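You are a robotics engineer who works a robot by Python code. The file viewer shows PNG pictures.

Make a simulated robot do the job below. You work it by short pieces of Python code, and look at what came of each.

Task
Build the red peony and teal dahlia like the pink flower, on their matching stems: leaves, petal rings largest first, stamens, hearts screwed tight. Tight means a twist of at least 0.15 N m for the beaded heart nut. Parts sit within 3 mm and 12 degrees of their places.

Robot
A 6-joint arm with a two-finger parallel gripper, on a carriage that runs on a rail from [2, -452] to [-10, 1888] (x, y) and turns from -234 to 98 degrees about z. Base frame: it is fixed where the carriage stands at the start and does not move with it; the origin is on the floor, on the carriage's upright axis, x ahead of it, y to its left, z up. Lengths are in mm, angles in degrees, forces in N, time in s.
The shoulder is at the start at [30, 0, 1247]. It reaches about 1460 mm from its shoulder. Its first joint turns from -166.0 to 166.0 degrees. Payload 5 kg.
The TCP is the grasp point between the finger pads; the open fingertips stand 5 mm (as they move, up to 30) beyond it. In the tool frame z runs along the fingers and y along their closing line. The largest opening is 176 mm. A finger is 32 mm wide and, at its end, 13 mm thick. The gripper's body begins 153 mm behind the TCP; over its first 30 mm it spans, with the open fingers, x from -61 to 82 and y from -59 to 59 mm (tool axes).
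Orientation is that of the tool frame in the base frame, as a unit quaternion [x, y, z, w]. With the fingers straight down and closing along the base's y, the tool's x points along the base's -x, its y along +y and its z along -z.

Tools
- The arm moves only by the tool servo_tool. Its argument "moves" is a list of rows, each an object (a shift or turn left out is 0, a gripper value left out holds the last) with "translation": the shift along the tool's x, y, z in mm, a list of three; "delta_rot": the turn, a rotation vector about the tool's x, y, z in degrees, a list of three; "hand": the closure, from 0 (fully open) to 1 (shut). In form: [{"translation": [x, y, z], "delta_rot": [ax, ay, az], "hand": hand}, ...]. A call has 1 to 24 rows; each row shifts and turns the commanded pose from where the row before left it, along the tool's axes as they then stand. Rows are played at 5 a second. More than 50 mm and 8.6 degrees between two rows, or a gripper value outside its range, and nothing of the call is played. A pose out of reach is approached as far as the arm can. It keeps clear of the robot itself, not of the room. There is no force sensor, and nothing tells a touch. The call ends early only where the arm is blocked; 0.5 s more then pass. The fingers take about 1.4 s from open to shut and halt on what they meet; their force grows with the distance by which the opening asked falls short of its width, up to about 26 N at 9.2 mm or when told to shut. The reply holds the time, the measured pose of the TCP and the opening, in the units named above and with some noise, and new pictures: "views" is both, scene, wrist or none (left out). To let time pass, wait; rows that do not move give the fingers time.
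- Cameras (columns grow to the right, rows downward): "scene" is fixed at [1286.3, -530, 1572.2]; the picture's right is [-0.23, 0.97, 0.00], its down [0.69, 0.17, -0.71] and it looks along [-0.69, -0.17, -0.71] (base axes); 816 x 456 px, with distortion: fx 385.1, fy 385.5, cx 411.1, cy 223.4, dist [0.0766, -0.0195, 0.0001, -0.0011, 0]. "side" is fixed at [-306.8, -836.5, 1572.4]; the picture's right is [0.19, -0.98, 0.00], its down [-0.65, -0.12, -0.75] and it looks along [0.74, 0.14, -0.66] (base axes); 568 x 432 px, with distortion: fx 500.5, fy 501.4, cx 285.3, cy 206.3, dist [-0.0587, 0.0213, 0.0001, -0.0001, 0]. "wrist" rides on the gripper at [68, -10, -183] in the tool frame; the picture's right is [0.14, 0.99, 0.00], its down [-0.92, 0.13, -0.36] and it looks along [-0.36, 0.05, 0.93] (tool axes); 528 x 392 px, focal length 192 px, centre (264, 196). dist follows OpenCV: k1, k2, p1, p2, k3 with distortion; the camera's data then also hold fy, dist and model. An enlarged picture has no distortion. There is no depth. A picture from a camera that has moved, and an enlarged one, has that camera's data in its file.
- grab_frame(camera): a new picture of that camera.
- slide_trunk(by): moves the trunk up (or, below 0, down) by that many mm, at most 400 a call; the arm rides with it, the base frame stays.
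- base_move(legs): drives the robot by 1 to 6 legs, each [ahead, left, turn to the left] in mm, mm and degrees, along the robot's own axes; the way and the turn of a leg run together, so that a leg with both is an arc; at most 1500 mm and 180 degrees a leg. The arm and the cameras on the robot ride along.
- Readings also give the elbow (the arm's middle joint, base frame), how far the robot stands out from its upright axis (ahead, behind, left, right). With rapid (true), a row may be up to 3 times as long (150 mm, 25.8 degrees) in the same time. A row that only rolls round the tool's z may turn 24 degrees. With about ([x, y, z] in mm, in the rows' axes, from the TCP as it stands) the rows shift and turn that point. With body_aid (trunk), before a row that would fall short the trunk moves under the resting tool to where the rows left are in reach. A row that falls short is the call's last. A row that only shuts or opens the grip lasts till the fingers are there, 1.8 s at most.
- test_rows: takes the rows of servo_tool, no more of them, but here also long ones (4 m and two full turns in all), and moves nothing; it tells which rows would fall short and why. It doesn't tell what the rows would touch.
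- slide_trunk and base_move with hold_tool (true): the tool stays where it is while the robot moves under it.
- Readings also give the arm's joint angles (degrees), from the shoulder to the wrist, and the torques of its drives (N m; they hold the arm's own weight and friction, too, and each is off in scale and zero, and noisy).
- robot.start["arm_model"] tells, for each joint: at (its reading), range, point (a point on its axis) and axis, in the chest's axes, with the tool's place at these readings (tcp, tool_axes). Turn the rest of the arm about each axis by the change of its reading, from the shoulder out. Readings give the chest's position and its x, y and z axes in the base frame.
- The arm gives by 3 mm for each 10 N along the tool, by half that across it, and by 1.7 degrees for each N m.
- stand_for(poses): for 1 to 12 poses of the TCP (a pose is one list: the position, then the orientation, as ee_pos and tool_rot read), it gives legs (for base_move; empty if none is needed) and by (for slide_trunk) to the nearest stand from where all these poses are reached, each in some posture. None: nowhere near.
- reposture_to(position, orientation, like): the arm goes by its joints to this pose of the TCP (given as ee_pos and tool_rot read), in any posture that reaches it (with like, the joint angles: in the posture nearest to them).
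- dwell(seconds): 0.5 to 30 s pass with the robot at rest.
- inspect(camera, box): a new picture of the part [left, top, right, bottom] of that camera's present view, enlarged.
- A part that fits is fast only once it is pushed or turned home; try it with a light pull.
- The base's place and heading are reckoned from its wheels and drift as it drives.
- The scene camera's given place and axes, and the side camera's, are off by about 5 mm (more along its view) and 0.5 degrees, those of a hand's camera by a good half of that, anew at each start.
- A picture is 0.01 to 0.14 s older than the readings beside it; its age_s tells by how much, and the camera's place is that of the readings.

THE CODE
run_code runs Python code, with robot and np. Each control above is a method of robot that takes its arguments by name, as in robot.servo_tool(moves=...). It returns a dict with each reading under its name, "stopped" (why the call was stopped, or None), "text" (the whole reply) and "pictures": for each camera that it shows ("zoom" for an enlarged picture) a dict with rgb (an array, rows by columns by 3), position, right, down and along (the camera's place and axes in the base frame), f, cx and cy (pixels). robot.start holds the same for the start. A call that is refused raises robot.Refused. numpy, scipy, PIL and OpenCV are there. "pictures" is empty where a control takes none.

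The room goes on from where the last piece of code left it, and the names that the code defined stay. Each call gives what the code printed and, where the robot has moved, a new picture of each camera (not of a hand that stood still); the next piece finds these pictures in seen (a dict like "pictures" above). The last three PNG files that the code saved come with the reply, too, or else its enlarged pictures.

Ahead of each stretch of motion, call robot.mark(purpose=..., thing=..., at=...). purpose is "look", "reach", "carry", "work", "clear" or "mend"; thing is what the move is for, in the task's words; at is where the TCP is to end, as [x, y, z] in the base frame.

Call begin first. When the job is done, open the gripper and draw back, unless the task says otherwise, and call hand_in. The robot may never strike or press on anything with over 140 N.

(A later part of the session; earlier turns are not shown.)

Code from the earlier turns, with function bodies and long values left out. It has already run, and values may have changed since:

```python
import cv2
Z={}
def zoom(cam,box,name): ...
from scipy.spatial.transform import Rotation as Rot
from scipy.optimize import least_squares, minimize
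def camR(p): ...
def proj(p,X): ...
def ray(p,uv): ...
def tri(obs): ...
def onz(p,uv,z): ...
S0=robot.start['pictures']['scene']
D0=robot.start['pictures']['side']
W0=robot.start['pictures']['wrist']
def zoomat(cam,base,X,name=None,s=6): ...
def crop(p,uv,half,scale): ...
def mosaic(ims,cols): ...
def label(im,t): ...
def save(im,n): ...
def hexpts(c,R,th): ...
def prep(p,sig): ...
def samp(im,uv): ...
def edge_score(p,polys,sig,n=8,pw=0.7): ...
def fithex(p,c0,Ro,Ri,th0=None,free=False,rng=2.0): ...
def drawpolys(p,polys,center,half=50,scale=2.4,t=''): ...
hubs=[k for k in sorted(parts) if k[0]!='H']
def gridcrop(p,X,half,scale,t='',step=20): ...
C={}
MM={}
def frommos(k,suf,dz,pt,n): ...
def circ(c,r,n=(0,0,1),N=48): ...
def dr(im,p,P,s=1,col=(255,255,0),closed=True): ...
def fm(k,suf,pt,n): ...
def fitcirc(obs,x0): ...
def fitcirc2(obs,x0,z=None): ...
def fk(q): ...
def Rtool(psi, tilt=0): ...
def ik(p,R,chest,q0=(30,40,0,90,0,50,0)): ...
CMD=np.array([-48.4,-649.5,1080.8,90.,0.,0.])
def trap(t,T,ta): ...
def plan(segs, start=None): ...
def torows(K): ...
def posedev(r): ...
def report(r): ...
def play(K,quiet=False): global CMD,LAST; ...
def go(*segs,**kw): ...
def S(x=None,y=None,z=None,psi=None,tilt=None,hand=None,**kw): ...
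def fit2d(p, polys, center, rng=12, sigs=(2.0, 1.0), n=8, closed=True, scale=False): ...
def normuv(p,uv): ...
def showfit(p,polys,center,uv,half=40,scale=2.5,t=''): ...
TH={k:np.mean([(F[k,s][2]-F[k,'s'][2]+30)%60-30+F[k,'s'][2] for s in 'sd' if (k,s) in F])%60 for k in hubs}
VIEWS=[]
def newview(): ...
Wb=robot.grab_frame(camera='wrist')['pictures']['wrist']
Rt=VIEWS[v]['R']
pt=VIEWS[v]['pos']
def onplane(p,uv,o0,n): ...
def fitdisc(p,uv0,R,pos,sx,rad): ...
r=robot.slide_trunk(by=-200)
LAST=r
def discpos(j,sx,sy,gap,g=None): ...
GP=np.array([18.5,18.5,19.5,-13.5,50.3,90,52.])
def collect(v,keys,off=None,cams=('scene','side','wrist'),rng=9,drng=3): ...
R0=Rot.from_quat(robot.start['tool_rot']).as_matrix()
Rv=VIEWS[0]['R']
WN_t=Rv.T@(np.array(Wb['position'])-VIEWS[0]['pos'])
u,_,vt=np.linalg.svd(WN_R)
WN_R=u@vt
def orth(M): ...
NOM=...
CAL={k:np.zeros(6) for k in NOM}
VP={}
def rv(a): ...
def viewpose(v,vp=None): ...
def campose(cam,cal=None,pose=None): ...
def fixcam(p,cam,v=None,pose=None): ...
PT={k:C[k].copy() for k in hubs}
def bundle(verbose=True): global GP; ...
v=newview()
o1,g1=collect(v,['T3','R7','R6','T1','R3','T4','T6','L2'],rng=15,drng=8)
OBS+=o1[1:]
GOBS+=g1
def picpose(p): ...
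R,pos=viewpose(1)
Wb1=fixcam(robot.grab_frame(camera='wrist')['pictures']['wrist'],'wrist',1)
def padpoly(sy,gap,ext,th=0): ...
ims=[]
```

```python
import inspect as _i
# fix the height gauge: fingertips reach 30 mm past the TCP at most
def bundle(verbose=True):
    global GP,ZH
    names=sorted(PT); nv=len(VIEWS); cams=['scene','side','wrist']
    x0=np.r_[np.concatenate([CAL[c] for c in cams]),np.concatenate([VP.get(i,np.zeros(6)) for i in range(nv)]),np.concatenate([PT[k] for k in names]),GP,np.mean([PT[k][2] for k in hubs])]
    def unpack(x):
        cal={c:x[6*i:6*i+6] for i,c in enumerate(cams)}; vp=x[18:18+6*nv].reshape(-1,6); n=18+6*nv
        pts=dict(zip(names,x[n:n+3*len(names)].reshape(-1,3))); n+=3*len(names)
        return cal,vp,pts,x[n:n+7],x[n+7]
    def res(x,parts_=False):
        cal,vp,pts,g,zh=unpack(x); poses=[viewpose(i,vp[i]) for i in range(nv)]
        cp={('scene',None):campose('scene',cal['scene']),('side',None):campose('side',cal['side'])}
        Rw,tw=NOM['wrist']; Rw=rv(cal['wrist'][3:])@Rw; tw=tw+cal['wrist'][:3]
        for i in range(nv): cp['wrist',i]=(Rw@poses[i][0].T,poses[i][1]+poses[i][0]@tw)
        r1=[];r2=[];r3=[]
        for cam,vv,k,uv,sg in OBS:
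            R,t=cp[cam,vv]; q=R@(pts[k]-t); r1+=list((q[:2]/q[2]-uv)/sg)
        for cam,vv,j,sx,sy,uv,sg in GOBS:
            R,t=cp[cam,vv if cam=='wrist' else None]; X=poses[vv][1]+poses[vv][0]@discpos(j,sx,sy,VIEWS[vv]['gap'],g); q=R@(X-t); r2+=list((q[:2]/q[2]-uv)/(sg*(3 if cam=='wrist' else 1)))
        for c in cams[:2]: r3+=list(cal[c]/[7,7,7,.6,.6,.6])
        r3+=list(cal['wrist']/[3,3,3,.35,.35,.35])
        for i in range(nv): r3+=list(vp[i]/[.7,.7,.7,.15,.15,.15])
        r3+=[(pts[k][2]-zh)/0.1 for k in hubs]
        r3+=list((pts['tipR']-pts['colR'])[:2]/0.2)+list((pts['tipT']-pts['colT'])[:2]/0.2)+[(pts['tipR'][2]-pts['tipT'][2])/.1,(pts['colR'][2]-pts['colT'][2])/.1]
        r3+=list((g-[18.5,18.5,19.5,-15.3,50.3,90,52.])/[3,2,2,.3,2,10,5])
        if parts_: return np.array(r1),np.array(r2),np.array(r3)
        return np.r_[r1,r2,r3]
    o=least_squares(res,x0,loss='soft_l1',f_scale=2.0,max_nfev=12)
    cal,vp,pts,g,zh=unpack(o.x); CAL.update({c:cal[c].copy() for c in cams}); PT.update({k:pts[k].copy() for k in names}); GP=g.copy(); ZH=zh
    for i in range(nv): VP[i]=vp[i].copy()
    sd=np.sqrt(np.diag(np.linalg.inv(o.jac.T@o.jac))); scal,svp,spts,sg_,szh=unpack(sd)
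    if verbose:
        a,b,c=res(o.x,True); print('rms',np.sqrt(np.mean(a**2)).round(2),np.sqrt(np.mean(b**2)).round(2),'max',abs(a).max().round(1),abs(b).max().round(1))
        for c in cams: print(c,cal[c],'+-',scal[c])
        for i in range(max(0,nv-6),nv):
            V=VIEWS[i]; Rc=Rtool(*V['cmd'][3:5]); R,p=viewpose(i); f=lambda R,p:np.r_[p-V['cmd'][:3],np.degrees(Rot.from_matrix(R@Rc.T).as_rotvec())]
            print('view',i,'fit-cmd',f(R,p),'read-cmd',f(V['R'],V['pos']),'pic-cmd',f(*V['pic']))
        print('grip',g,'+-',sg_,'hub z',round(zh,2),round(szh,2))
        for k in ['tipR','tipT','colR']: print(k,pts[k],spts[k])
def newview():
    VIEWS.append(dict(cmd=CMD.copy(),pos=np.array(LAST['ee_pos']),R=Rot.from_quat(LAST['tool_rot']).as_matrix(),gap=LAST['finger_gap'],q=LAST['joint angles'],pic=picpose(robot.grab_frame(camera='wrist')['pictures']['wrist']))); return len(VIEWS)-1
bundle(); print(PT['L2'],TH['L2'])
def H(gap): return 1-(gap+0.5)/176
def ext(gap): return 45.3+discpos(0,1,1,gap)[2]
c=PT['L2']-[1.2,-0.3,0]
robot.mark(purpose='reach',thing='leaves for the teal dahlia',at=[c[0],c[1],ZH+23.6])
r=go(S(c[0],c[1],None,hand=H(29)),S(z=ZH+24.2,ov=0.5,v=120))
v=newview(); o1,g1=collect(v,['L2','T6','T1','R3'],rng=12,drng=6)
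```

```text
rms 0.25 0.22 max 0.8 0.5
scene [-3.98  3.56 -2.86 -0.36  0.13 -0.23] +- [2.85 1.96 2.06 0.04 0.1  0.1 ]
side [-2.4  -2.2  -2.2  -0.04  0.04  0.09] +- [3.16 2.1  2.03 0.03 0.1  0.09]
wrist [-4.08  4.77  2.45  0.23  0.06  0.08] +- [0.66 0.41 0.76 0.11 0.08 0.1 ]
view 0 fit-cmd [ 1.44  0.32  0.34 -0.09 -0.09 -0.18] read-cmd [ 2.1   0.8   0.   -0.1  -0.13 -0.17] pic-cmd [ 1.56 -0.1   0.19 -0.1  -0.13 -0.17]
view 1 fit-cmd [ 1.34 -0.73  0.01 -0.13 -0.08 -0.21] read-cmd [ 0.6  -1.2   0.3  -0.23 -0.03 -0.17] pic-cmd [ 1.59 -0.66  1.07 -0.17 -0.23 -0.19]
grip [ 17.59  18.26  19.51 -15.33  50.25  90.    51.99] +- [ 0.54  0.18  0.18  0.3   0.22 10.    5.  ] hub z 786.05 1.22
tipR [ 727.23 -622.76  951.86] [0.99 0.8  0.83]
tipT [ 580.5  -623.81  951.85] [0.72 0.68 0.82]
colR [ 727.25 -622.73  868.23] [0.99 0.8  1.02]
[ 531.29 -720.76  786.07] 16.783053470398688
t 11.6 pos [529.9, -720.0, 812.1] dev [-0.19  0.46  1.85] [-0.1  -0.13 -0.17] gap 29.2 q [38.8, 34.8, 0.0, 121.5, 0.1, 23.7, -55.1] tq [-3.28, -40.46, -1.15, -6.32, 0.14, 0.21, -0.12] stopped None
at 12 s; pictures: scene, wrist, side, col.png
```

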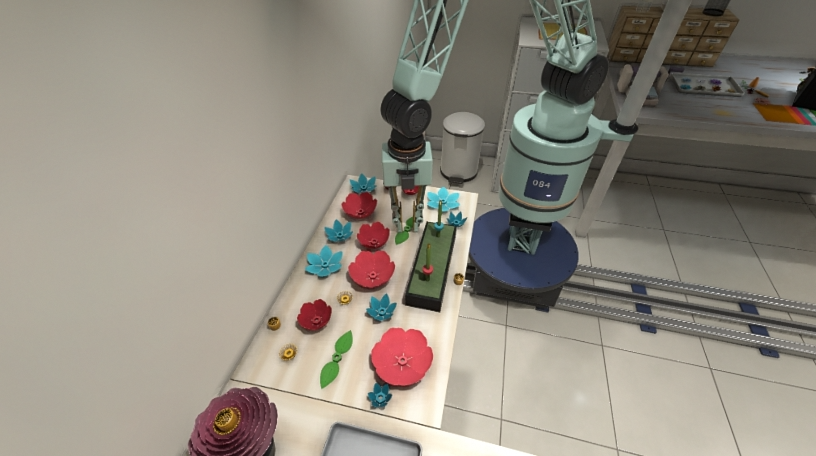

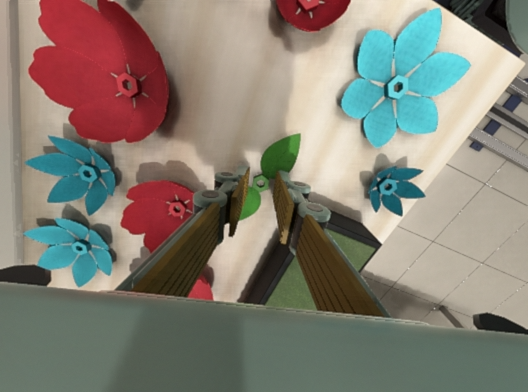

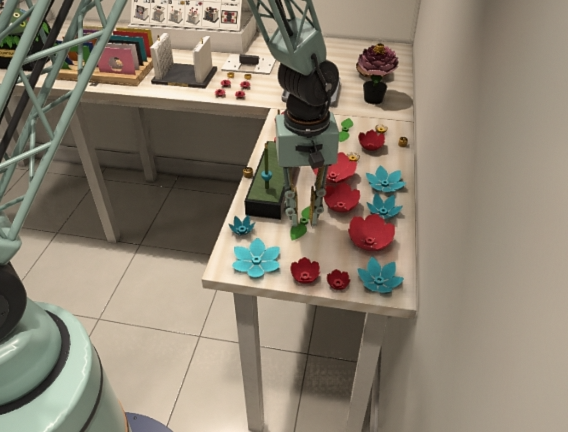

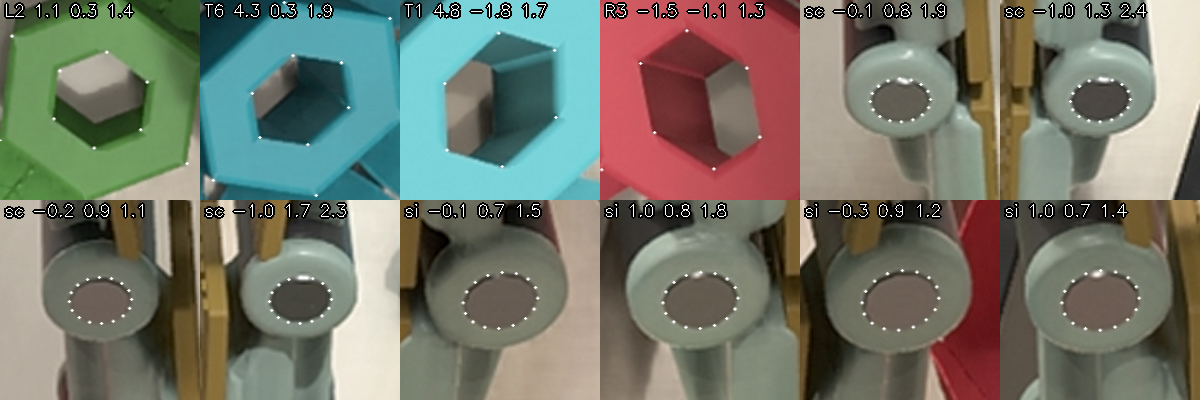

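```python
OBS+=o1; GOBS+=g1; bundle()
def look3(X,name='look',hs=(60,60,110),gam=0.7,marks=None,n=500):
    R,pos=curpose(); ims=[]
    Wb=robot.grab_frame(camera='wrist')['pictures']['wrist']
    for (cam,base),h in zip((('scene',S0),('side',D0),('wrist',Wb)),hs):
        s=6 if cam!='wrist' else min(6,6*190/h)
        if cam!='wrist': s=min(6,6*210/h)
        p=fixcam(zoomat(cam,fixcam(base,cam,pose=(R,pos)),X,s=s),cam,pose=(R,pos)); Z['look_'+cam]=p; h=h*s/6
        im,M=crop(p,proj(p,X),h,n/2/h); im=np.ascontiguousarray((255*(im/255.)**gam).astype(np.uint8)); MM['look',cam]=M
        if marks is not None:
            for q in proj(p,marks)@M[:,:2].T+M[:,2]: cv2.circle(im,tuple(np.round(q*16).astype(int)),24,(0,255,255),-1,cv2.LINE_AA,4)
        ims.append(im)
    save(mosaic(ims,3),name)
def curpose():
    if VIEWS and np.allclose(VIEWS[-1]['cmd'],CMD) and (len(VIEWS)-1) in VP: return viewpose(len(VIEWS)-1)
    return Rot.from_quat(LAST['tool_rot']).as_matrix(),np.array(LAST['ee_pos'])
R,pos=curpose(); print('hub in tool',R.T@(PT['L2']-pos),'ext',ext(29.2))
look3(PT['L2'],hs=(70,70,130))
```

```text
rms 0.25 0.32 max 0.8 0.7
scene [-6.34  3.48 -4.1  -0.35  0.15 -0.21] +- [2.07 1.69 1.68 0.04 0.09 0.09]
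side [-0.06 -2.25 -3.48 -0.03  0.06  0.11] +- [2.24 1.82 1.67 0.03 0.09 0.08]
wrist [-4.28  4.8   2.97  0.23  0.05  0.11] +- [0.47 0.32 0.6  0.1  0.07 0.09]
view 0 fit-cmd [ 1.34  0.39  0.12 -0.09 -0.09 -0.18] read-cmd [ 2.1   0.8   0.   -0.1  -0.13 -0.17] pic-cmd [ 1.56 -0.1   0.19 -0.1  -0.13 -0.17]
view 1 fit-cmd [ 1.24 -0.66  0.32 -0.13 -0.08 -0.2 ] read-cmd [ 0.6  -1.2   0.3  -0.23 -0.03 -0.17] pic-cmd [ 1.59 -0.66  1.07 -0.17 -0.23 -0.19]
view 2 fit-cmd [-0.05  0.34  1.79 -0.13 -0.13 -0.19] read-cmd [-0.19  0.46  1.85 -0.1  -0.13 -0.17] pic-cmd [-0.56  0.19  2.41 -0.16 -0.31 -0.14]
grip [ 17.53  18.1   19.34 -15.34  50.12  89.34  53.23] +- [0.4  0.12 0.13 0.3  0.17 9.78 3.22] hub z 786.76 0.81
tipR [ 726.53 -622.85  952.15] [0.76 0.66 0.63]
tipT [ 580.22 -623.98  952.15] [0.59 0.54 0.63]
colR [ 726.55 -622.82  868.74] [0.76 0.66 0.72]
hub in tool [-0.91 -0.82 25.27] ext 29.14819343726012
at 12 s; pictures: look.png
```

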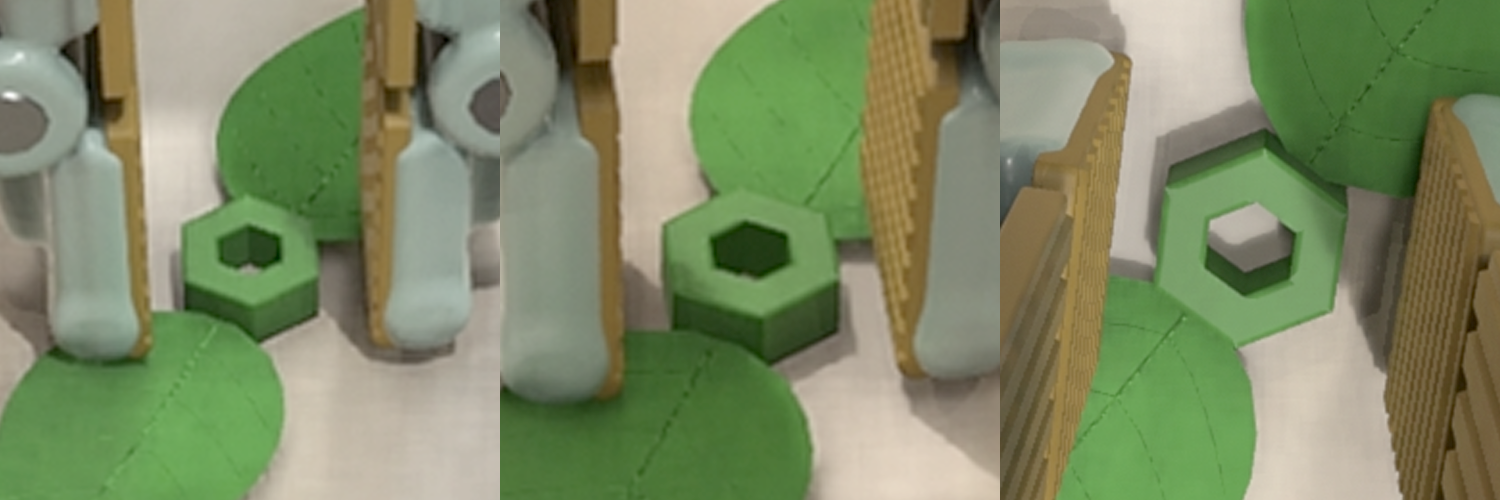

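```python
robot.mark(purpose='reach',thing='leaves for the teal dahlia',at=list(CMD[:3]))
def hold(n,hand=None):
    K=np.tile(CMD,(n+1,1))
    if hand is not None: K[1:,5]=hand
    return play(K)
r=hold(3,H(12))
look3(PT['L2'],hs=(70,70,130))
```

```text
t 12.8 pos [530.5, -720.7, 811.7] dev [ 0.41 -0.24  1.45] [ 0.03 -0.23 -0.29] gap 18.0 q [38.8, 34.9, 0.0, 121.4, 0.2, 23.7, -55.2] tq [-4.23, -42.38, 0.15, -6.94, 0.09, 0.13, -0.4] stopped None
at 13 s; pictures: scene, wrist, side, look.png
```

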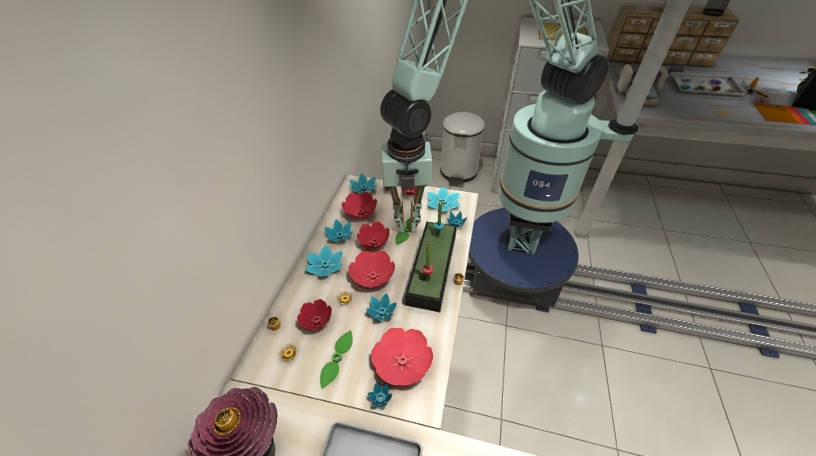

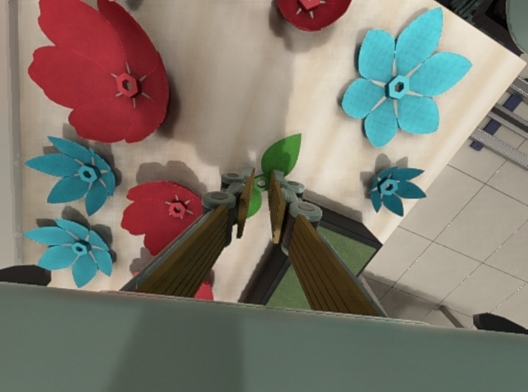

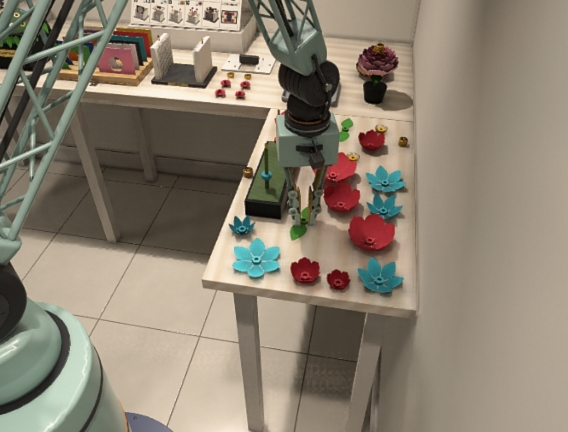

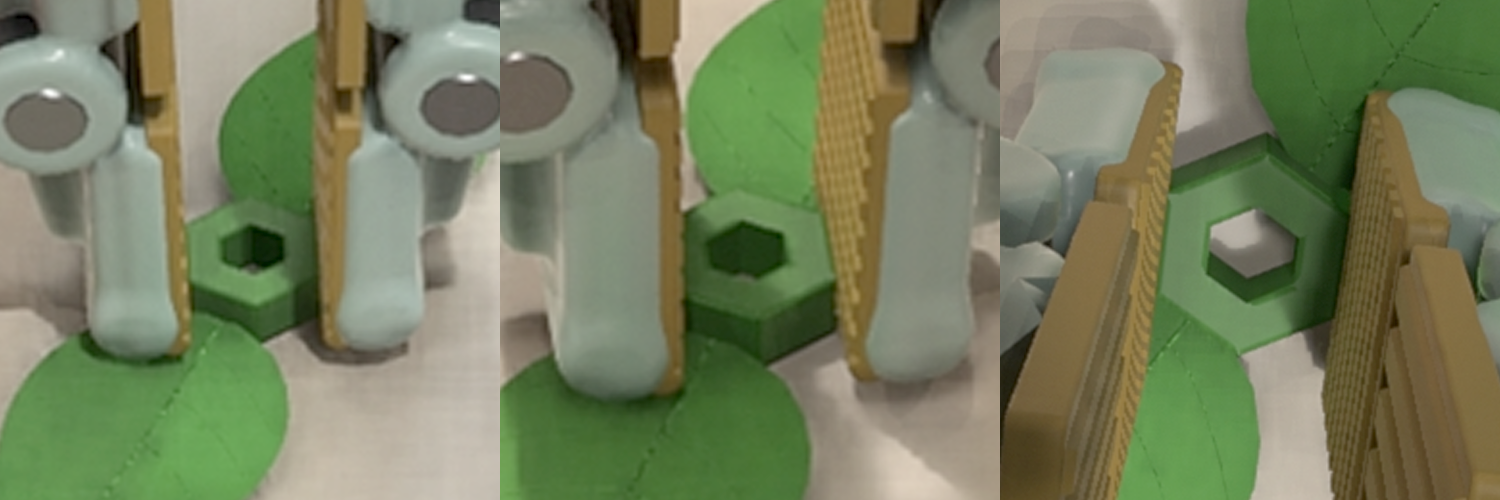

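```python
STH=31.0
def stem(k): return PT['tip'+k]
t_=stem('T'); R=Rtool(121); c=t_-R@[-0.9,0,0]
robot.mark(purpose='carry',thing='leaves for the teal dahlia',at=[c[0],c[1],903])
K=plan([S(z=993),S(c[0],c[1],psi=121,ov=0.55,v=150)]); print(K[:,:4])
r=play(K)
v=newview(); o1,g1=collect(v,['T1','T6','R3','R4','R6','T3'],rng=12,drng=6)
look3(stem('T')+[0,0,8],hs=(70,70,130))
```

```text
[[ 530.09 -720.46  810.25  106.5 ]
 [ 530.09 -720.46  819.15  106.5 ]
 [ 530.09 -720.46  845.85  106.5 ]
 [ 530.09 -720.46  884.63  106.5 ]
 [ 530.16 -720.33  923.75  106.52]
 [ 533.87 -713.12  961.91  107.61]
 [ 543.25 -694.86  986.28  110.37]
 [ 555.73 -670.59  993.    114.03]
 [ 568.09 -646.53  993.    117.66]
 [ 576.61 -629.96  993.    120.17]
 [ 579.45 -624.44  993.    121.  ]]
t 15.3 pos [580.6, -623.5, 992.7] dev [ 1.15  0.94 -0.3 ] [-0.33 -0.09 -0.26] gap 18.0 q [28.9, 20.9, 0.0, 116.4, -0.3, 42.5, -59.4] tq [-3.36, -35.39, -0.77, -13.86, -0.07, 0.35, -0.23] stopped None
at 15 s; pictures: scene, wrist, side, col.png, look.png
```

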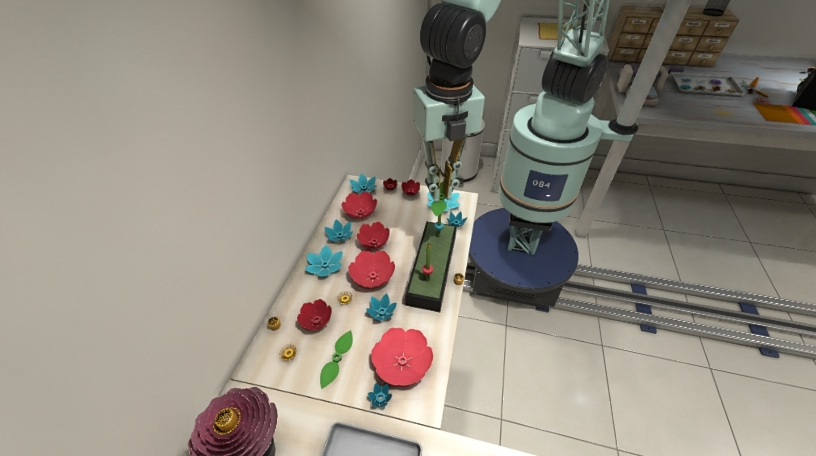

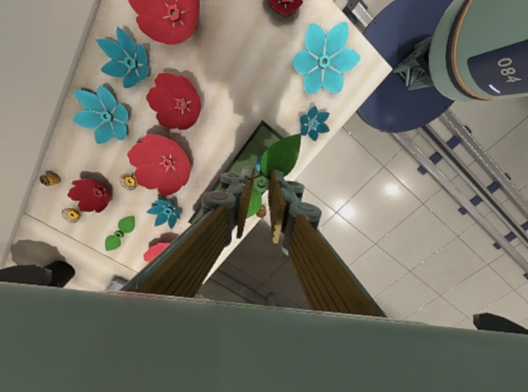

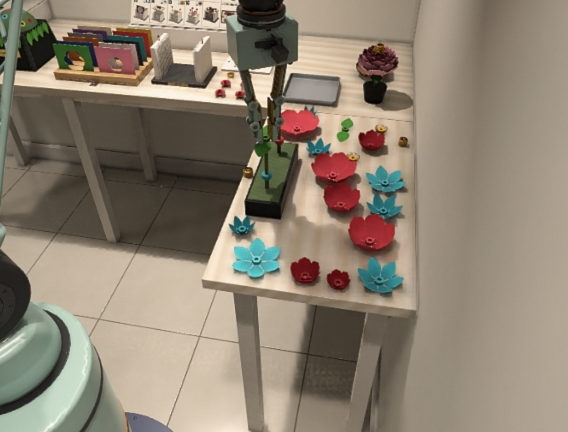

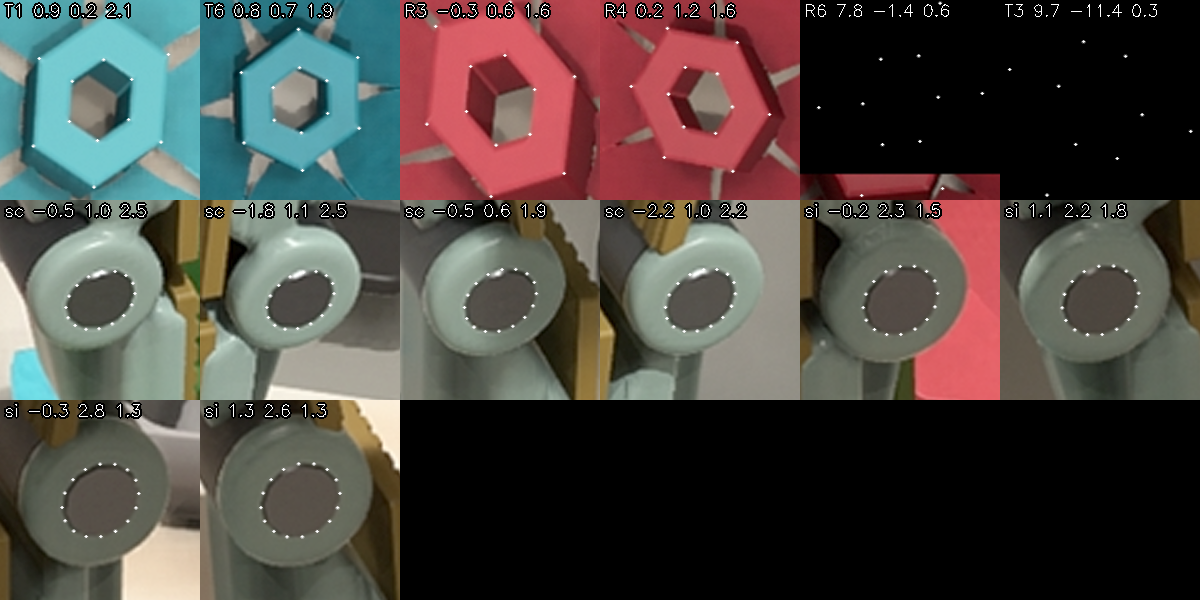

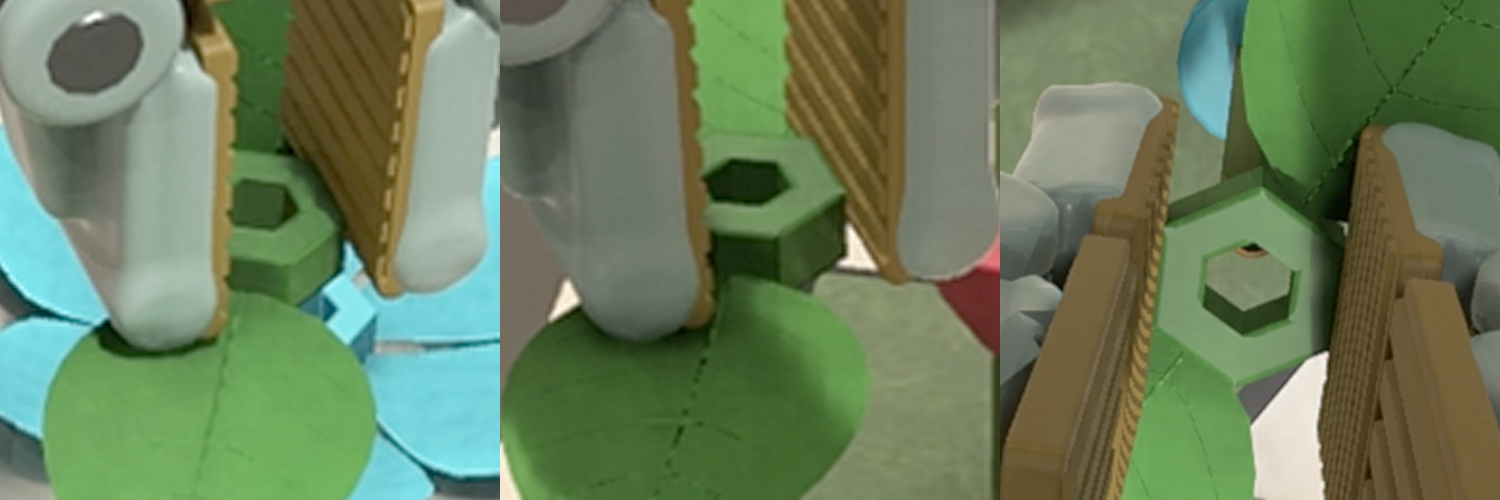

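```python
OBS+=o1[:4]; GOBS+=g1
o2,_=collect(v,['T2','T4','R2','S1','S2','R5','L1','T5'],cams=(),rng=6)
OBS+=o2; bundle()
def fit_hub(X0,th0,cams=('scene','side','wrist'),rng=9,name='hub',tilt=False,inner_only=(),Rz=None):
    R,pos=curpose(); Wb=robot.grab_frame(camera='wrist')['pictures']['wrist']; ps={}
    for cam,base in (('scene',S0),('side',D0),('wrist',Wb)):
        ps[cam]=fixcam(zoomat(cam,fixcam(base,cam,pose=(R,pos)),X0),cam,pose=(R,pos))
    out={}; ims=[]
    for cam in ps:
        p=ps[cam]; best=None
        for dth in ((0,) if cam!='wrist' else (-8,-4,0,4,8)):
            polys=[hexpts(X0,10.4,th0+dth),hexpts(X0,4.8,th0+dth)]
            uv,s,x=fit2d(p,polys,X0,rng=rng*(2 if cam=='wrist' else 1))
            if best is None or s>best[1]: best=(uv,s,dth)
        X=onz(p,best[0],X0[2]); 
        def polys_(x):
            Rr=rv([x[4],x[5],0]) if len(x)>4 else np.eye(3); c=np.array([x[0],x[1],X0[2]])
            return [c+hexpts([0,0,0],r_*x[3],x[2])@Rr.T for r_ in (10.4,4.8)]
        x=np.array([X[0],X[1],th0+best[2],1.0]+([0,0] if (tilt and cam=='wrist') else []))
        for sig in (1.5,0.9):
            o=minimize(lambda x:-edge_score(p,polys_(x),sig),x,method='Nelder-Mead',options=dict(initial_simplex=np.vstack([x,x+np.diag([.2,.2,2,.01,2,2][:len(x)])]),xatol=.01,fatol=1e-5)); x=o.x
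        c=np.array([x[0],x[1],X0[2]]); out[cam]=(p,proj(p,c),x,-o.fun)
        h=45 if cam!='wrist' else 100
        ims.append(showfit(p,polys_(x),c,proj(p,c),half=h,scale=200/h,t=cam))
        print('  ',cam,'xy at z0',x[:2],'ang',round(x[2]%60,1),'scale',round(x[3],3),x[4:],'score',round(-o.fun,2))
    X,e=tri([(out[c][0],out[c][1]) for c in cams]); print('  hub',X,'res',np.round(e,2),'in tool',R.T@(X-pos))
    save(mosaic(ims,3),name)
    return X,out
R,pos=curpose()
X,out=fit_hub(pos+R@[-0.9,0,25.2],31)
print('offset to stem',X-stem('T'))
```

```text
rms 0.24 0.45 max 0.8 1.3
scene [-7.67  3.03 -4.78 -0.34  0.14 -0.22] +- [1.84 1.48 1.5  0.04 0.08 0.08]
side [ 1.63 -1.58 -4.26 -0.03  0.05  0.1 ] +- [2.06 1.66 1.5  0.03 0.08 0.07]
wrist [-4.56  4.88  3.11  0.21  0.06  0.09] +- [0.37 0.28 0.54 0.08 0.06 0.08]
view 0 fit-cmd [ 1.43  0.52 -0.02 -0.08 -0.1  -0.17] read-cmd [ 2.1   0.8   0.   -0.1  -0.13 -0.17] pic-cmd [ 1.56 -0.1   0.19 -0.1  -0.13 -0.17]
view 1 fit-cmd [ 1.33 -0.52  0.49 -0.13 -0.08 -0.2 ] read-cmd [ 0.6  -1.2   0.3  -0.23 -0.03 -0.17] pic-cmd [ 1.59 -0.66  1.07 -0.17 -0.23 -0.19]
view 2 fit-cmd [ 0.03  0.47  2.21 -0.13 -0.11 -0.19] read-cmd [-0.19  0.46  1.85 -0.1  -0.13 -0.17] pic-cmd [-0.56  0.19  2.41 -0.16 -0.31 -0.14]
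view 3 fit-cmd [ 0.94  0.57 -0.76 -0.33 -0.14 -0.28] read-cmd [ 1.15  0.94 -0.3  -0.33 -0.09 -0.26] pic-cmd [ 1.65  1.43 -0.47 -0.25 -0.34 -0.38]
grip [ 17.22  17.99  19.21 -15.34  50.04  91.6   51.74] +- [0.26 0.11 0.11 0.3  0.15 9.54 2.56] hub z 787.43 0.73
tipR [ 726.27 -622.94  952.53] [0.65 0.56 0.57]
tipT [ 580.25 -624.02  952.52] [0.5  0.45 0.57]
colR [ 726.29 -622.91  869.26] [0.66 0.56 0.65]
   scene xy at z0 [ 580.07 -623.33] ang 33.4 scale 0.983 [] score 1.53
   side xy at z0 [ 582.59 -623.2 ] ang 31.4 scale 0.98 [] score 1.99
   wrist xy at z0 [ 581.56 -622.91] ang 31.0 scale 0.965 [] score 1.4
  hub [ 581.27 -623.26  968.  ] res [0.11 0.27 0.17] in tool [-1.09  0.22 24.24]
offset to stem [ 1.02  0.76 15.47]
at 15 s; pictures: col.png, hub.png
```

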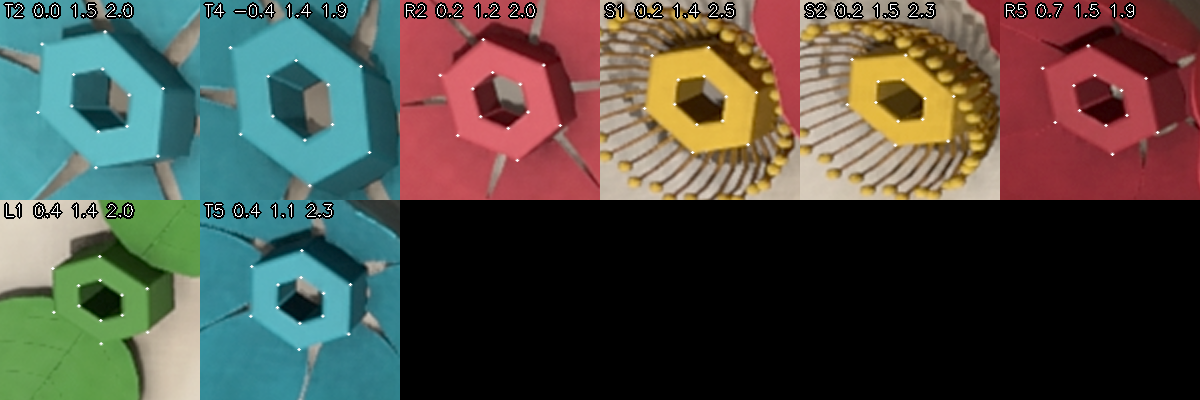

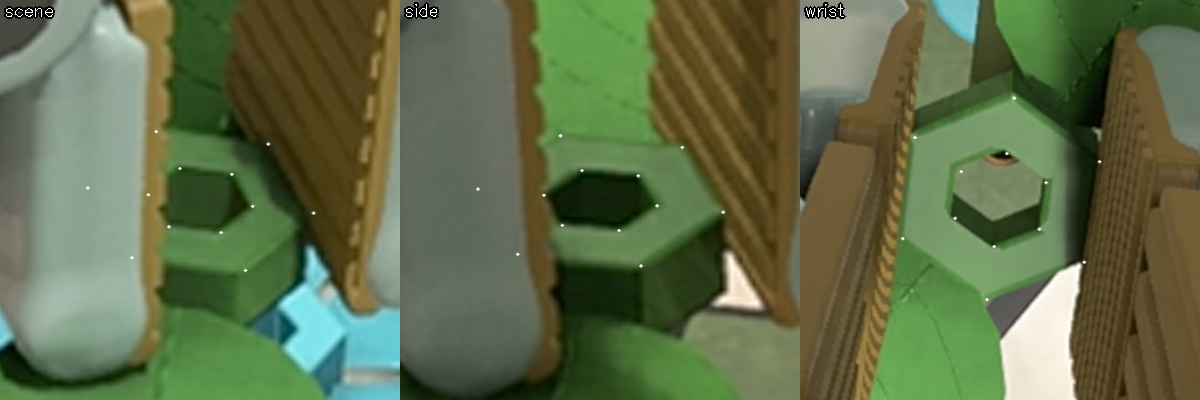

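```python
d=X-stem('T')
robot.mark(purpose='carry',thing='leaves for the teal dahlia',at=[CMD[0]-d[0],CMD[1]-d[1],903])
r=go(S(CMD[0]-d[0],CMD[1]-d[1],T=0.2),S(z=CMD[2]-28,v=30,ov=0.2))
R,pos=curpose()
look3(pos+R@[-1,0,25],hs=(70,70,130))
```

```text
t 17.0 pos [578.7, -624.9, 965.2] dev [0.28 0.3  0.2 ] [-0.08 -0.14 -0.26] gap 18.0 q [29.1, 22.6, 0.0, 117.8, -0.1, 39.5, -59.7] tq [-3.2, -37.34, -0.26, -13.91, -0.7, -0.53, 0.1] stopped None
at 17 s; pictures: scene, wrist, side, look.png
```

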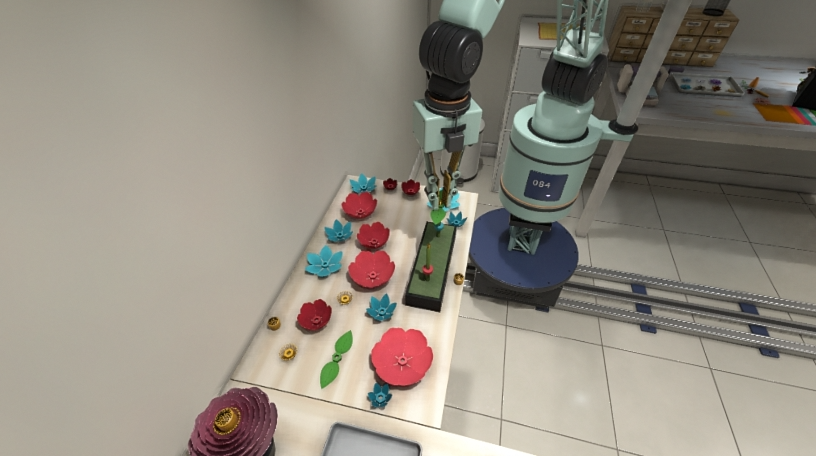

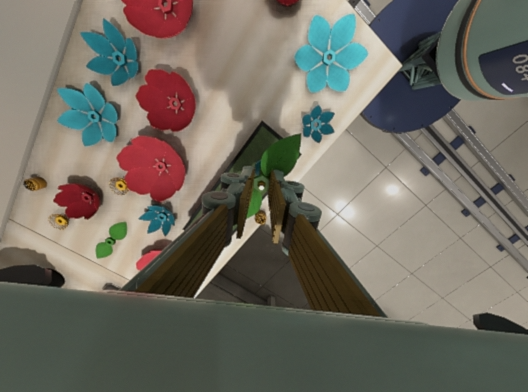

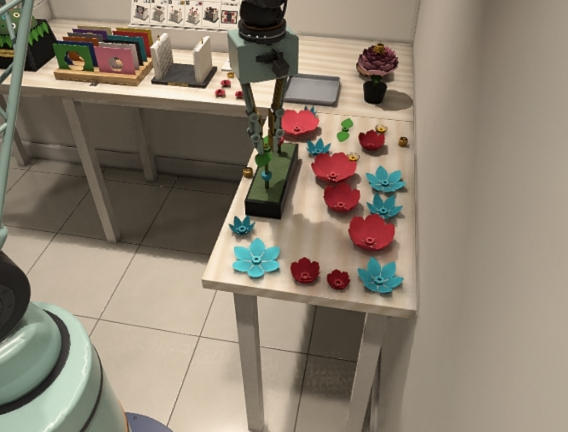

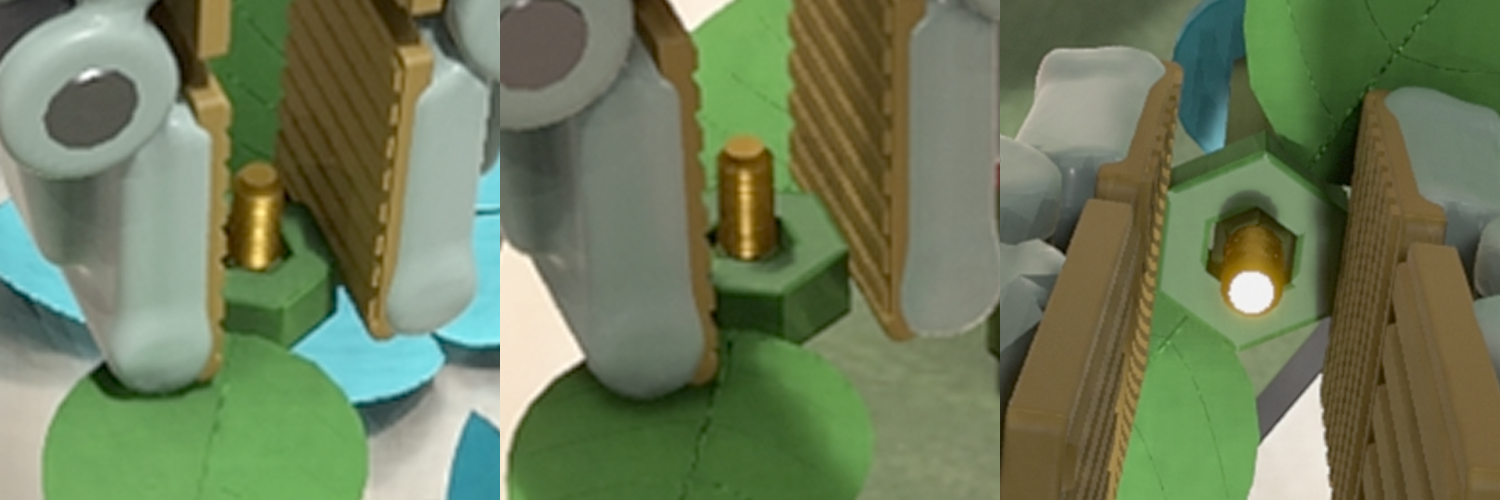

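```python
r=go(S(CMD[0]+0.2,CMD[1]+0.2,z=900.8,v=70))
R,pos=curpose()
X,out=fit_hub(pos+R@[-1,0,24.3],31,cams=('scene','side','wrist'))
print('hub top above collar',X-PT['colT'])
look3(pos+R@[-1,0,25],hs=(90,90,130))
```

```text
t 18.7 pos [579.5, -625.0, 903.0] dev [0.88 0.   2.2 ] [ 0.14 -0.08 -0.26] gap 18.0 q [29.2, 27.1, 0.0, 120.3, 0.2, 32.5, -60.0] tq [-0.51, -38.02, -2.01, -11.92, -1.24, -1.48, -0.16] stopped None
   scene xy at z0 [ 581.41 -623.45] ang 23.8 scale 0.952 [] score 1.01
   side xy at z0 [ 579.19 -625.07] ang 35.6 scale 0.959 [] score 1.07
   wrist xy at z0 [ 580.3  -624.41] ang 28.6 scale 0.987 [] score 0.92
  hub [ 580.53 -624.18  877.65] res [0.6  0.56 0.05] in tool [-1.24  0.15 25.36]
hub top above collar [ 0.31 -0.17  8.36]
at 19 s; pictures: scene, wrist, side, hub.png, look.png
```

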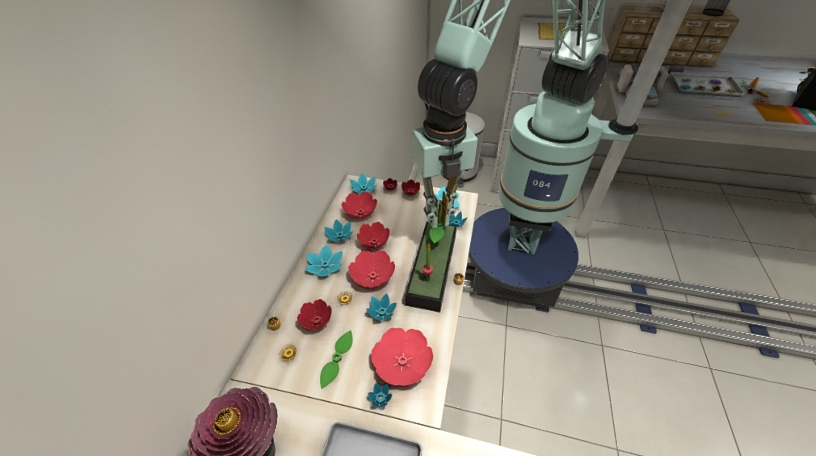

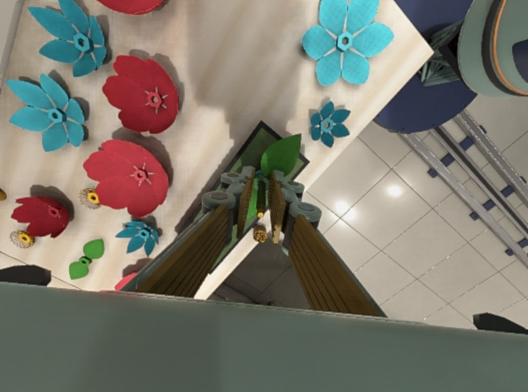

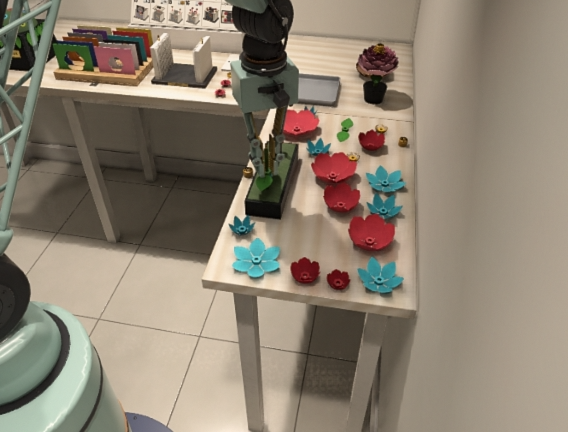

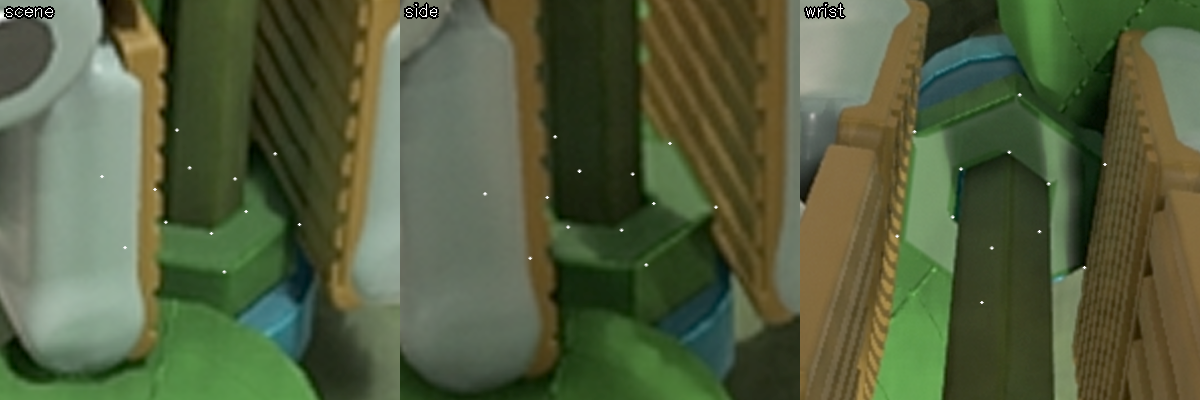

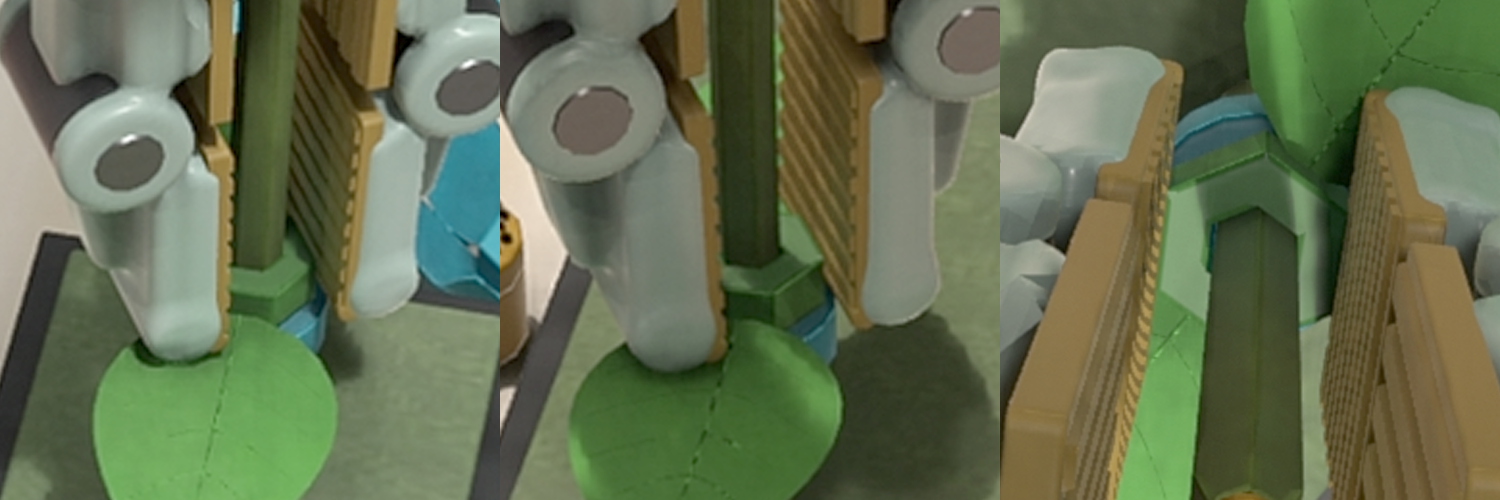

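```python
robot.mark(purpose='clear',thing='leaves for the teal dahlia',at=[CMD[0],CMD[1],997])
c=PT['L1']; print(c,TH['L1'])
K=plan([S(hand=H(30),z=902.5,T=0.4),S(z=997),S(c[0]-0.5,c[1],psi=114.3,ov=0.3),S(z=ZH+24.5,ov=0.75,v=170)]); print(K[:,:4])
i=int(np.argmax(K[:,2]>985))
play(K[:i+1]) if False else None
robot.mark(purpose='reach',thing='leaves for the red peony',at=[c[0],c[1],ZH+24.5])
r=play(K)
v=newview(); o1,g1=collect(v,['L1','S2','R5','S1','T5','R1','R2'],rng=12,drng=6)
```

```text
[ 937.19 -774.55  787.44] 23.99112957636241
[[ 578.62 -625.    900.8   121.  ]
 [ 578.62 -625.    901.38  121.  ]
 [ 578.62 -625.    902.4   121.  ]
 [ 578.62 -625.    906.09  121.  ]
 [ 578.62 -625.    928.95  121.  ]
 [ 578.62 -625.    968.13  121.  ]
 [ 585.82 -628.01  992.48  120.87]
 [ 612.28 -639.06  997.    120.37]
 [ 651.33 -655.37  997.    119.64]
 [ 690.63 -671.78  997.    118.9 ]
 [ 729.93 -688.2   997.    118.17]
 [ 769.23 -704.61  997.    117.43]
 [ 808.53 -721.02  997.    116.7 ]
 [ 847.82 -737.44  994.79  115.96]
 [ 887.12 -753.85  977.86  115.23]
 [ 920.97 -767.99  946.3   114.59]
 [ 935.98 -774.25  912.63  114.31]
 [ 936.69 -774.55  878.95  114.3 ]
 [ 936.69 -774.55  845.28  114.3 ]
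 [ 936.69 -774.55  820.27  114.3 ]
 [ 936.69 -774.55  811.93  114.3 ]]
t 23.2 pos [936.5, -777.3, 811.6] dev [-0.19 -2.75 -0.33] [-0.02  0.11 -0.4 ] gap 29.6 q [26.8, 59.6, 0.0, 60.0, 0.0, 60.4, -50.7] tq [-3.77, -70.42, 0.49, -17.36, 0.31, 0.13, -0.08] stopped None
at 23 s; pictures: scene, wrist, side, col.png
```

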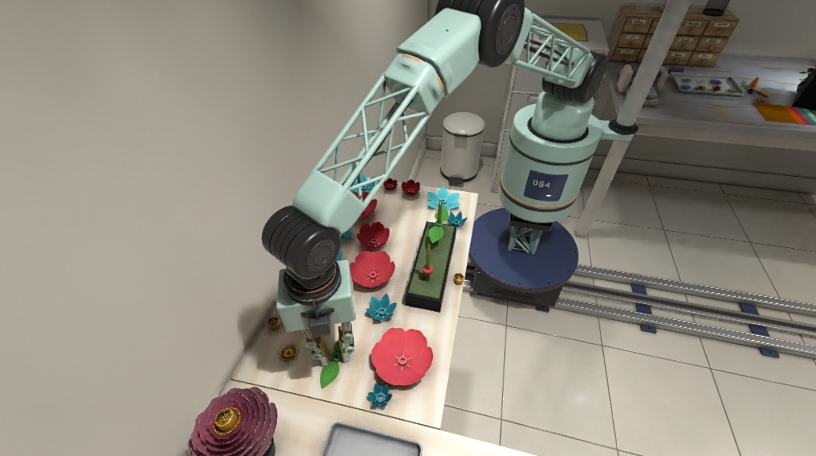

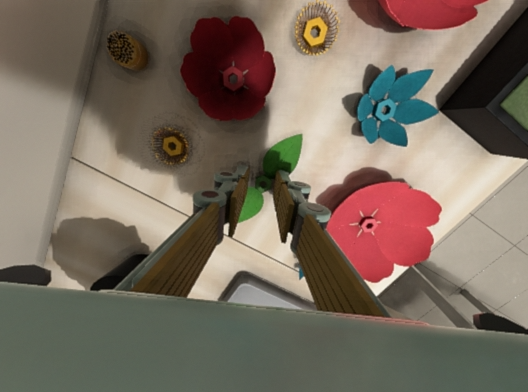

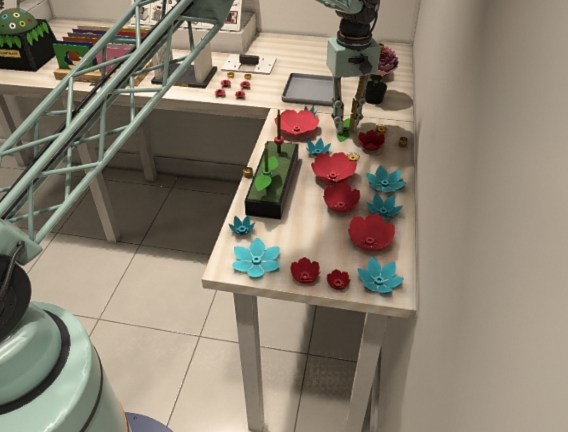

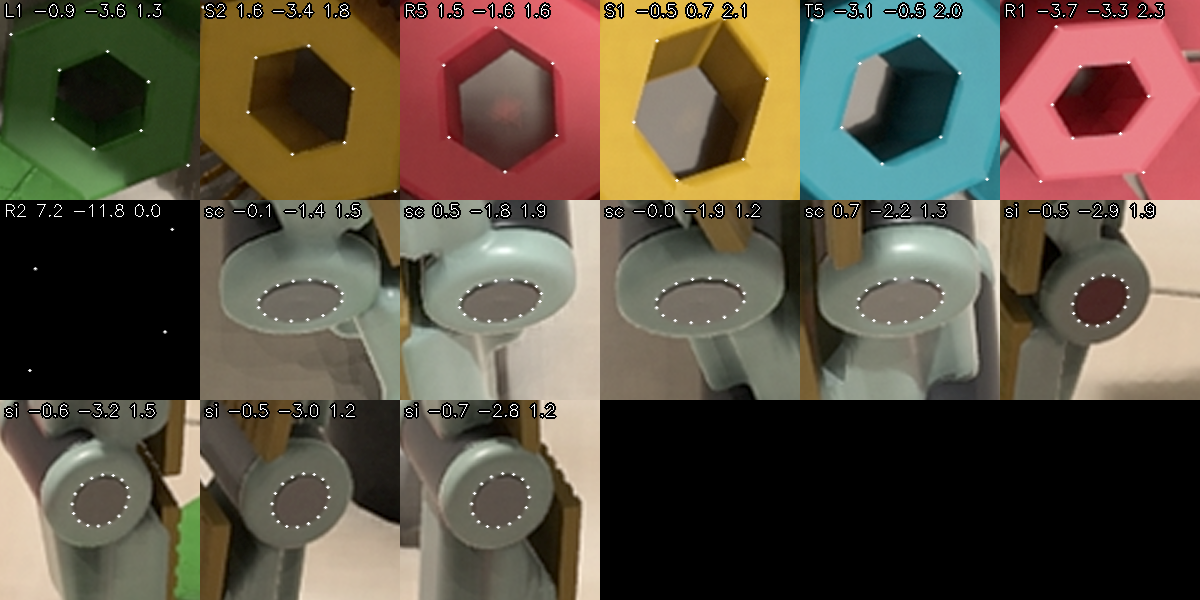

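```python
OBS+=o1[:6]; GOBS+=g1; bundle()
R,pos=curpose(); print('hub in tool',R.T@(PT['L1']-pos),'ext',ext(29.6), PT['L1']-pos)
look3(PT['L1'],hs=(70,70,130))
```

```text
rms 0.26 0.45 max 0.9 1.3
scene [-7.37  2.74 -4.44 -0.33  0.12 -0.23] +- [1.09 1.01 1.09 0.03 0.06 0.05]
side [ 1.2  -1.15 -3.86 -0.01  0.02  0.08] +- [1.46 1.28 1.16 0.03 0.06 0.05]
wrist [-4.56  4.88  3.11  0.21  0.07  0.09] +- [0.29 0.24 0.45 0.07 0.05 0.06]
view 0 fit-cmd [ 1.37  0.5  -0.11 -0.08 -0.09 -0.19] read-cmd [ 2.1   0.8   0.   -0.1  -0.13 -0.17] pic-cmd [ 1.56 -0.1   0.19 -0.1  -0.13 -0.17]
view 1 fit-cmd [ 1.26 -0.54  0.26 -0.12 -0.07 -0.22] read-cmd [ 0.6  -1.2   0.3  -0.23 -0.03 -0.17] pic-cmd [ 1.59 -0.66  1.07 -0.17 -0.23 -0.19]
view 2 fit-cmd [-0.06  0.45  1.89 -0.13 -0.09 -0.21] read-cmd [-0.19  0.46  1.85 -0.1  -0.13 -0.17] pic-cmd [-0.56  0.19  2.41 -0.16 -0.31 -0.14]
view 3 fit-cmd [ 0.91  0.58 -0.97 -0.34 -0.14 -0.31] read-cmd [ 1.15  0.94 -0.3  -0.33 -0.09 -0.26] pic-cmd [ 1.65  1.43 -0.47 -0.25 -0.34 -0.38]
view 4 fit-cmd [ 0.03 -2.7   0.62 -0.04  0.04 -0.32] read-cmd [-0.19 -2.75 -0.33 -0.02  0.11 -0.4 ] pic-cmd [ 1.03 -3.09  1.27 -0.11 -0.07 -0.32]
grip [ 17.16  18.02  19.25 -15.34  50.08  92.15  52.28] +- [0.2  0.08 0.08 0.3  0.11 9.55 2.55] hub z 787.09 0.58
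tipR [ 726.29 -623.01  952.33] [0.47 0.42 0.53]
tipT [ 580.23 -624.02  952.33] [0.46 0.4  0.53]
colR [ 726.32 -622.98  869.  ] [0.47 0.42 0.57]
hub in tool [-1.54  1.99 25.46] ext 29.257458870355293 [  0.58   2.43 -25.46]
at 23 s; pictures: look.png
```

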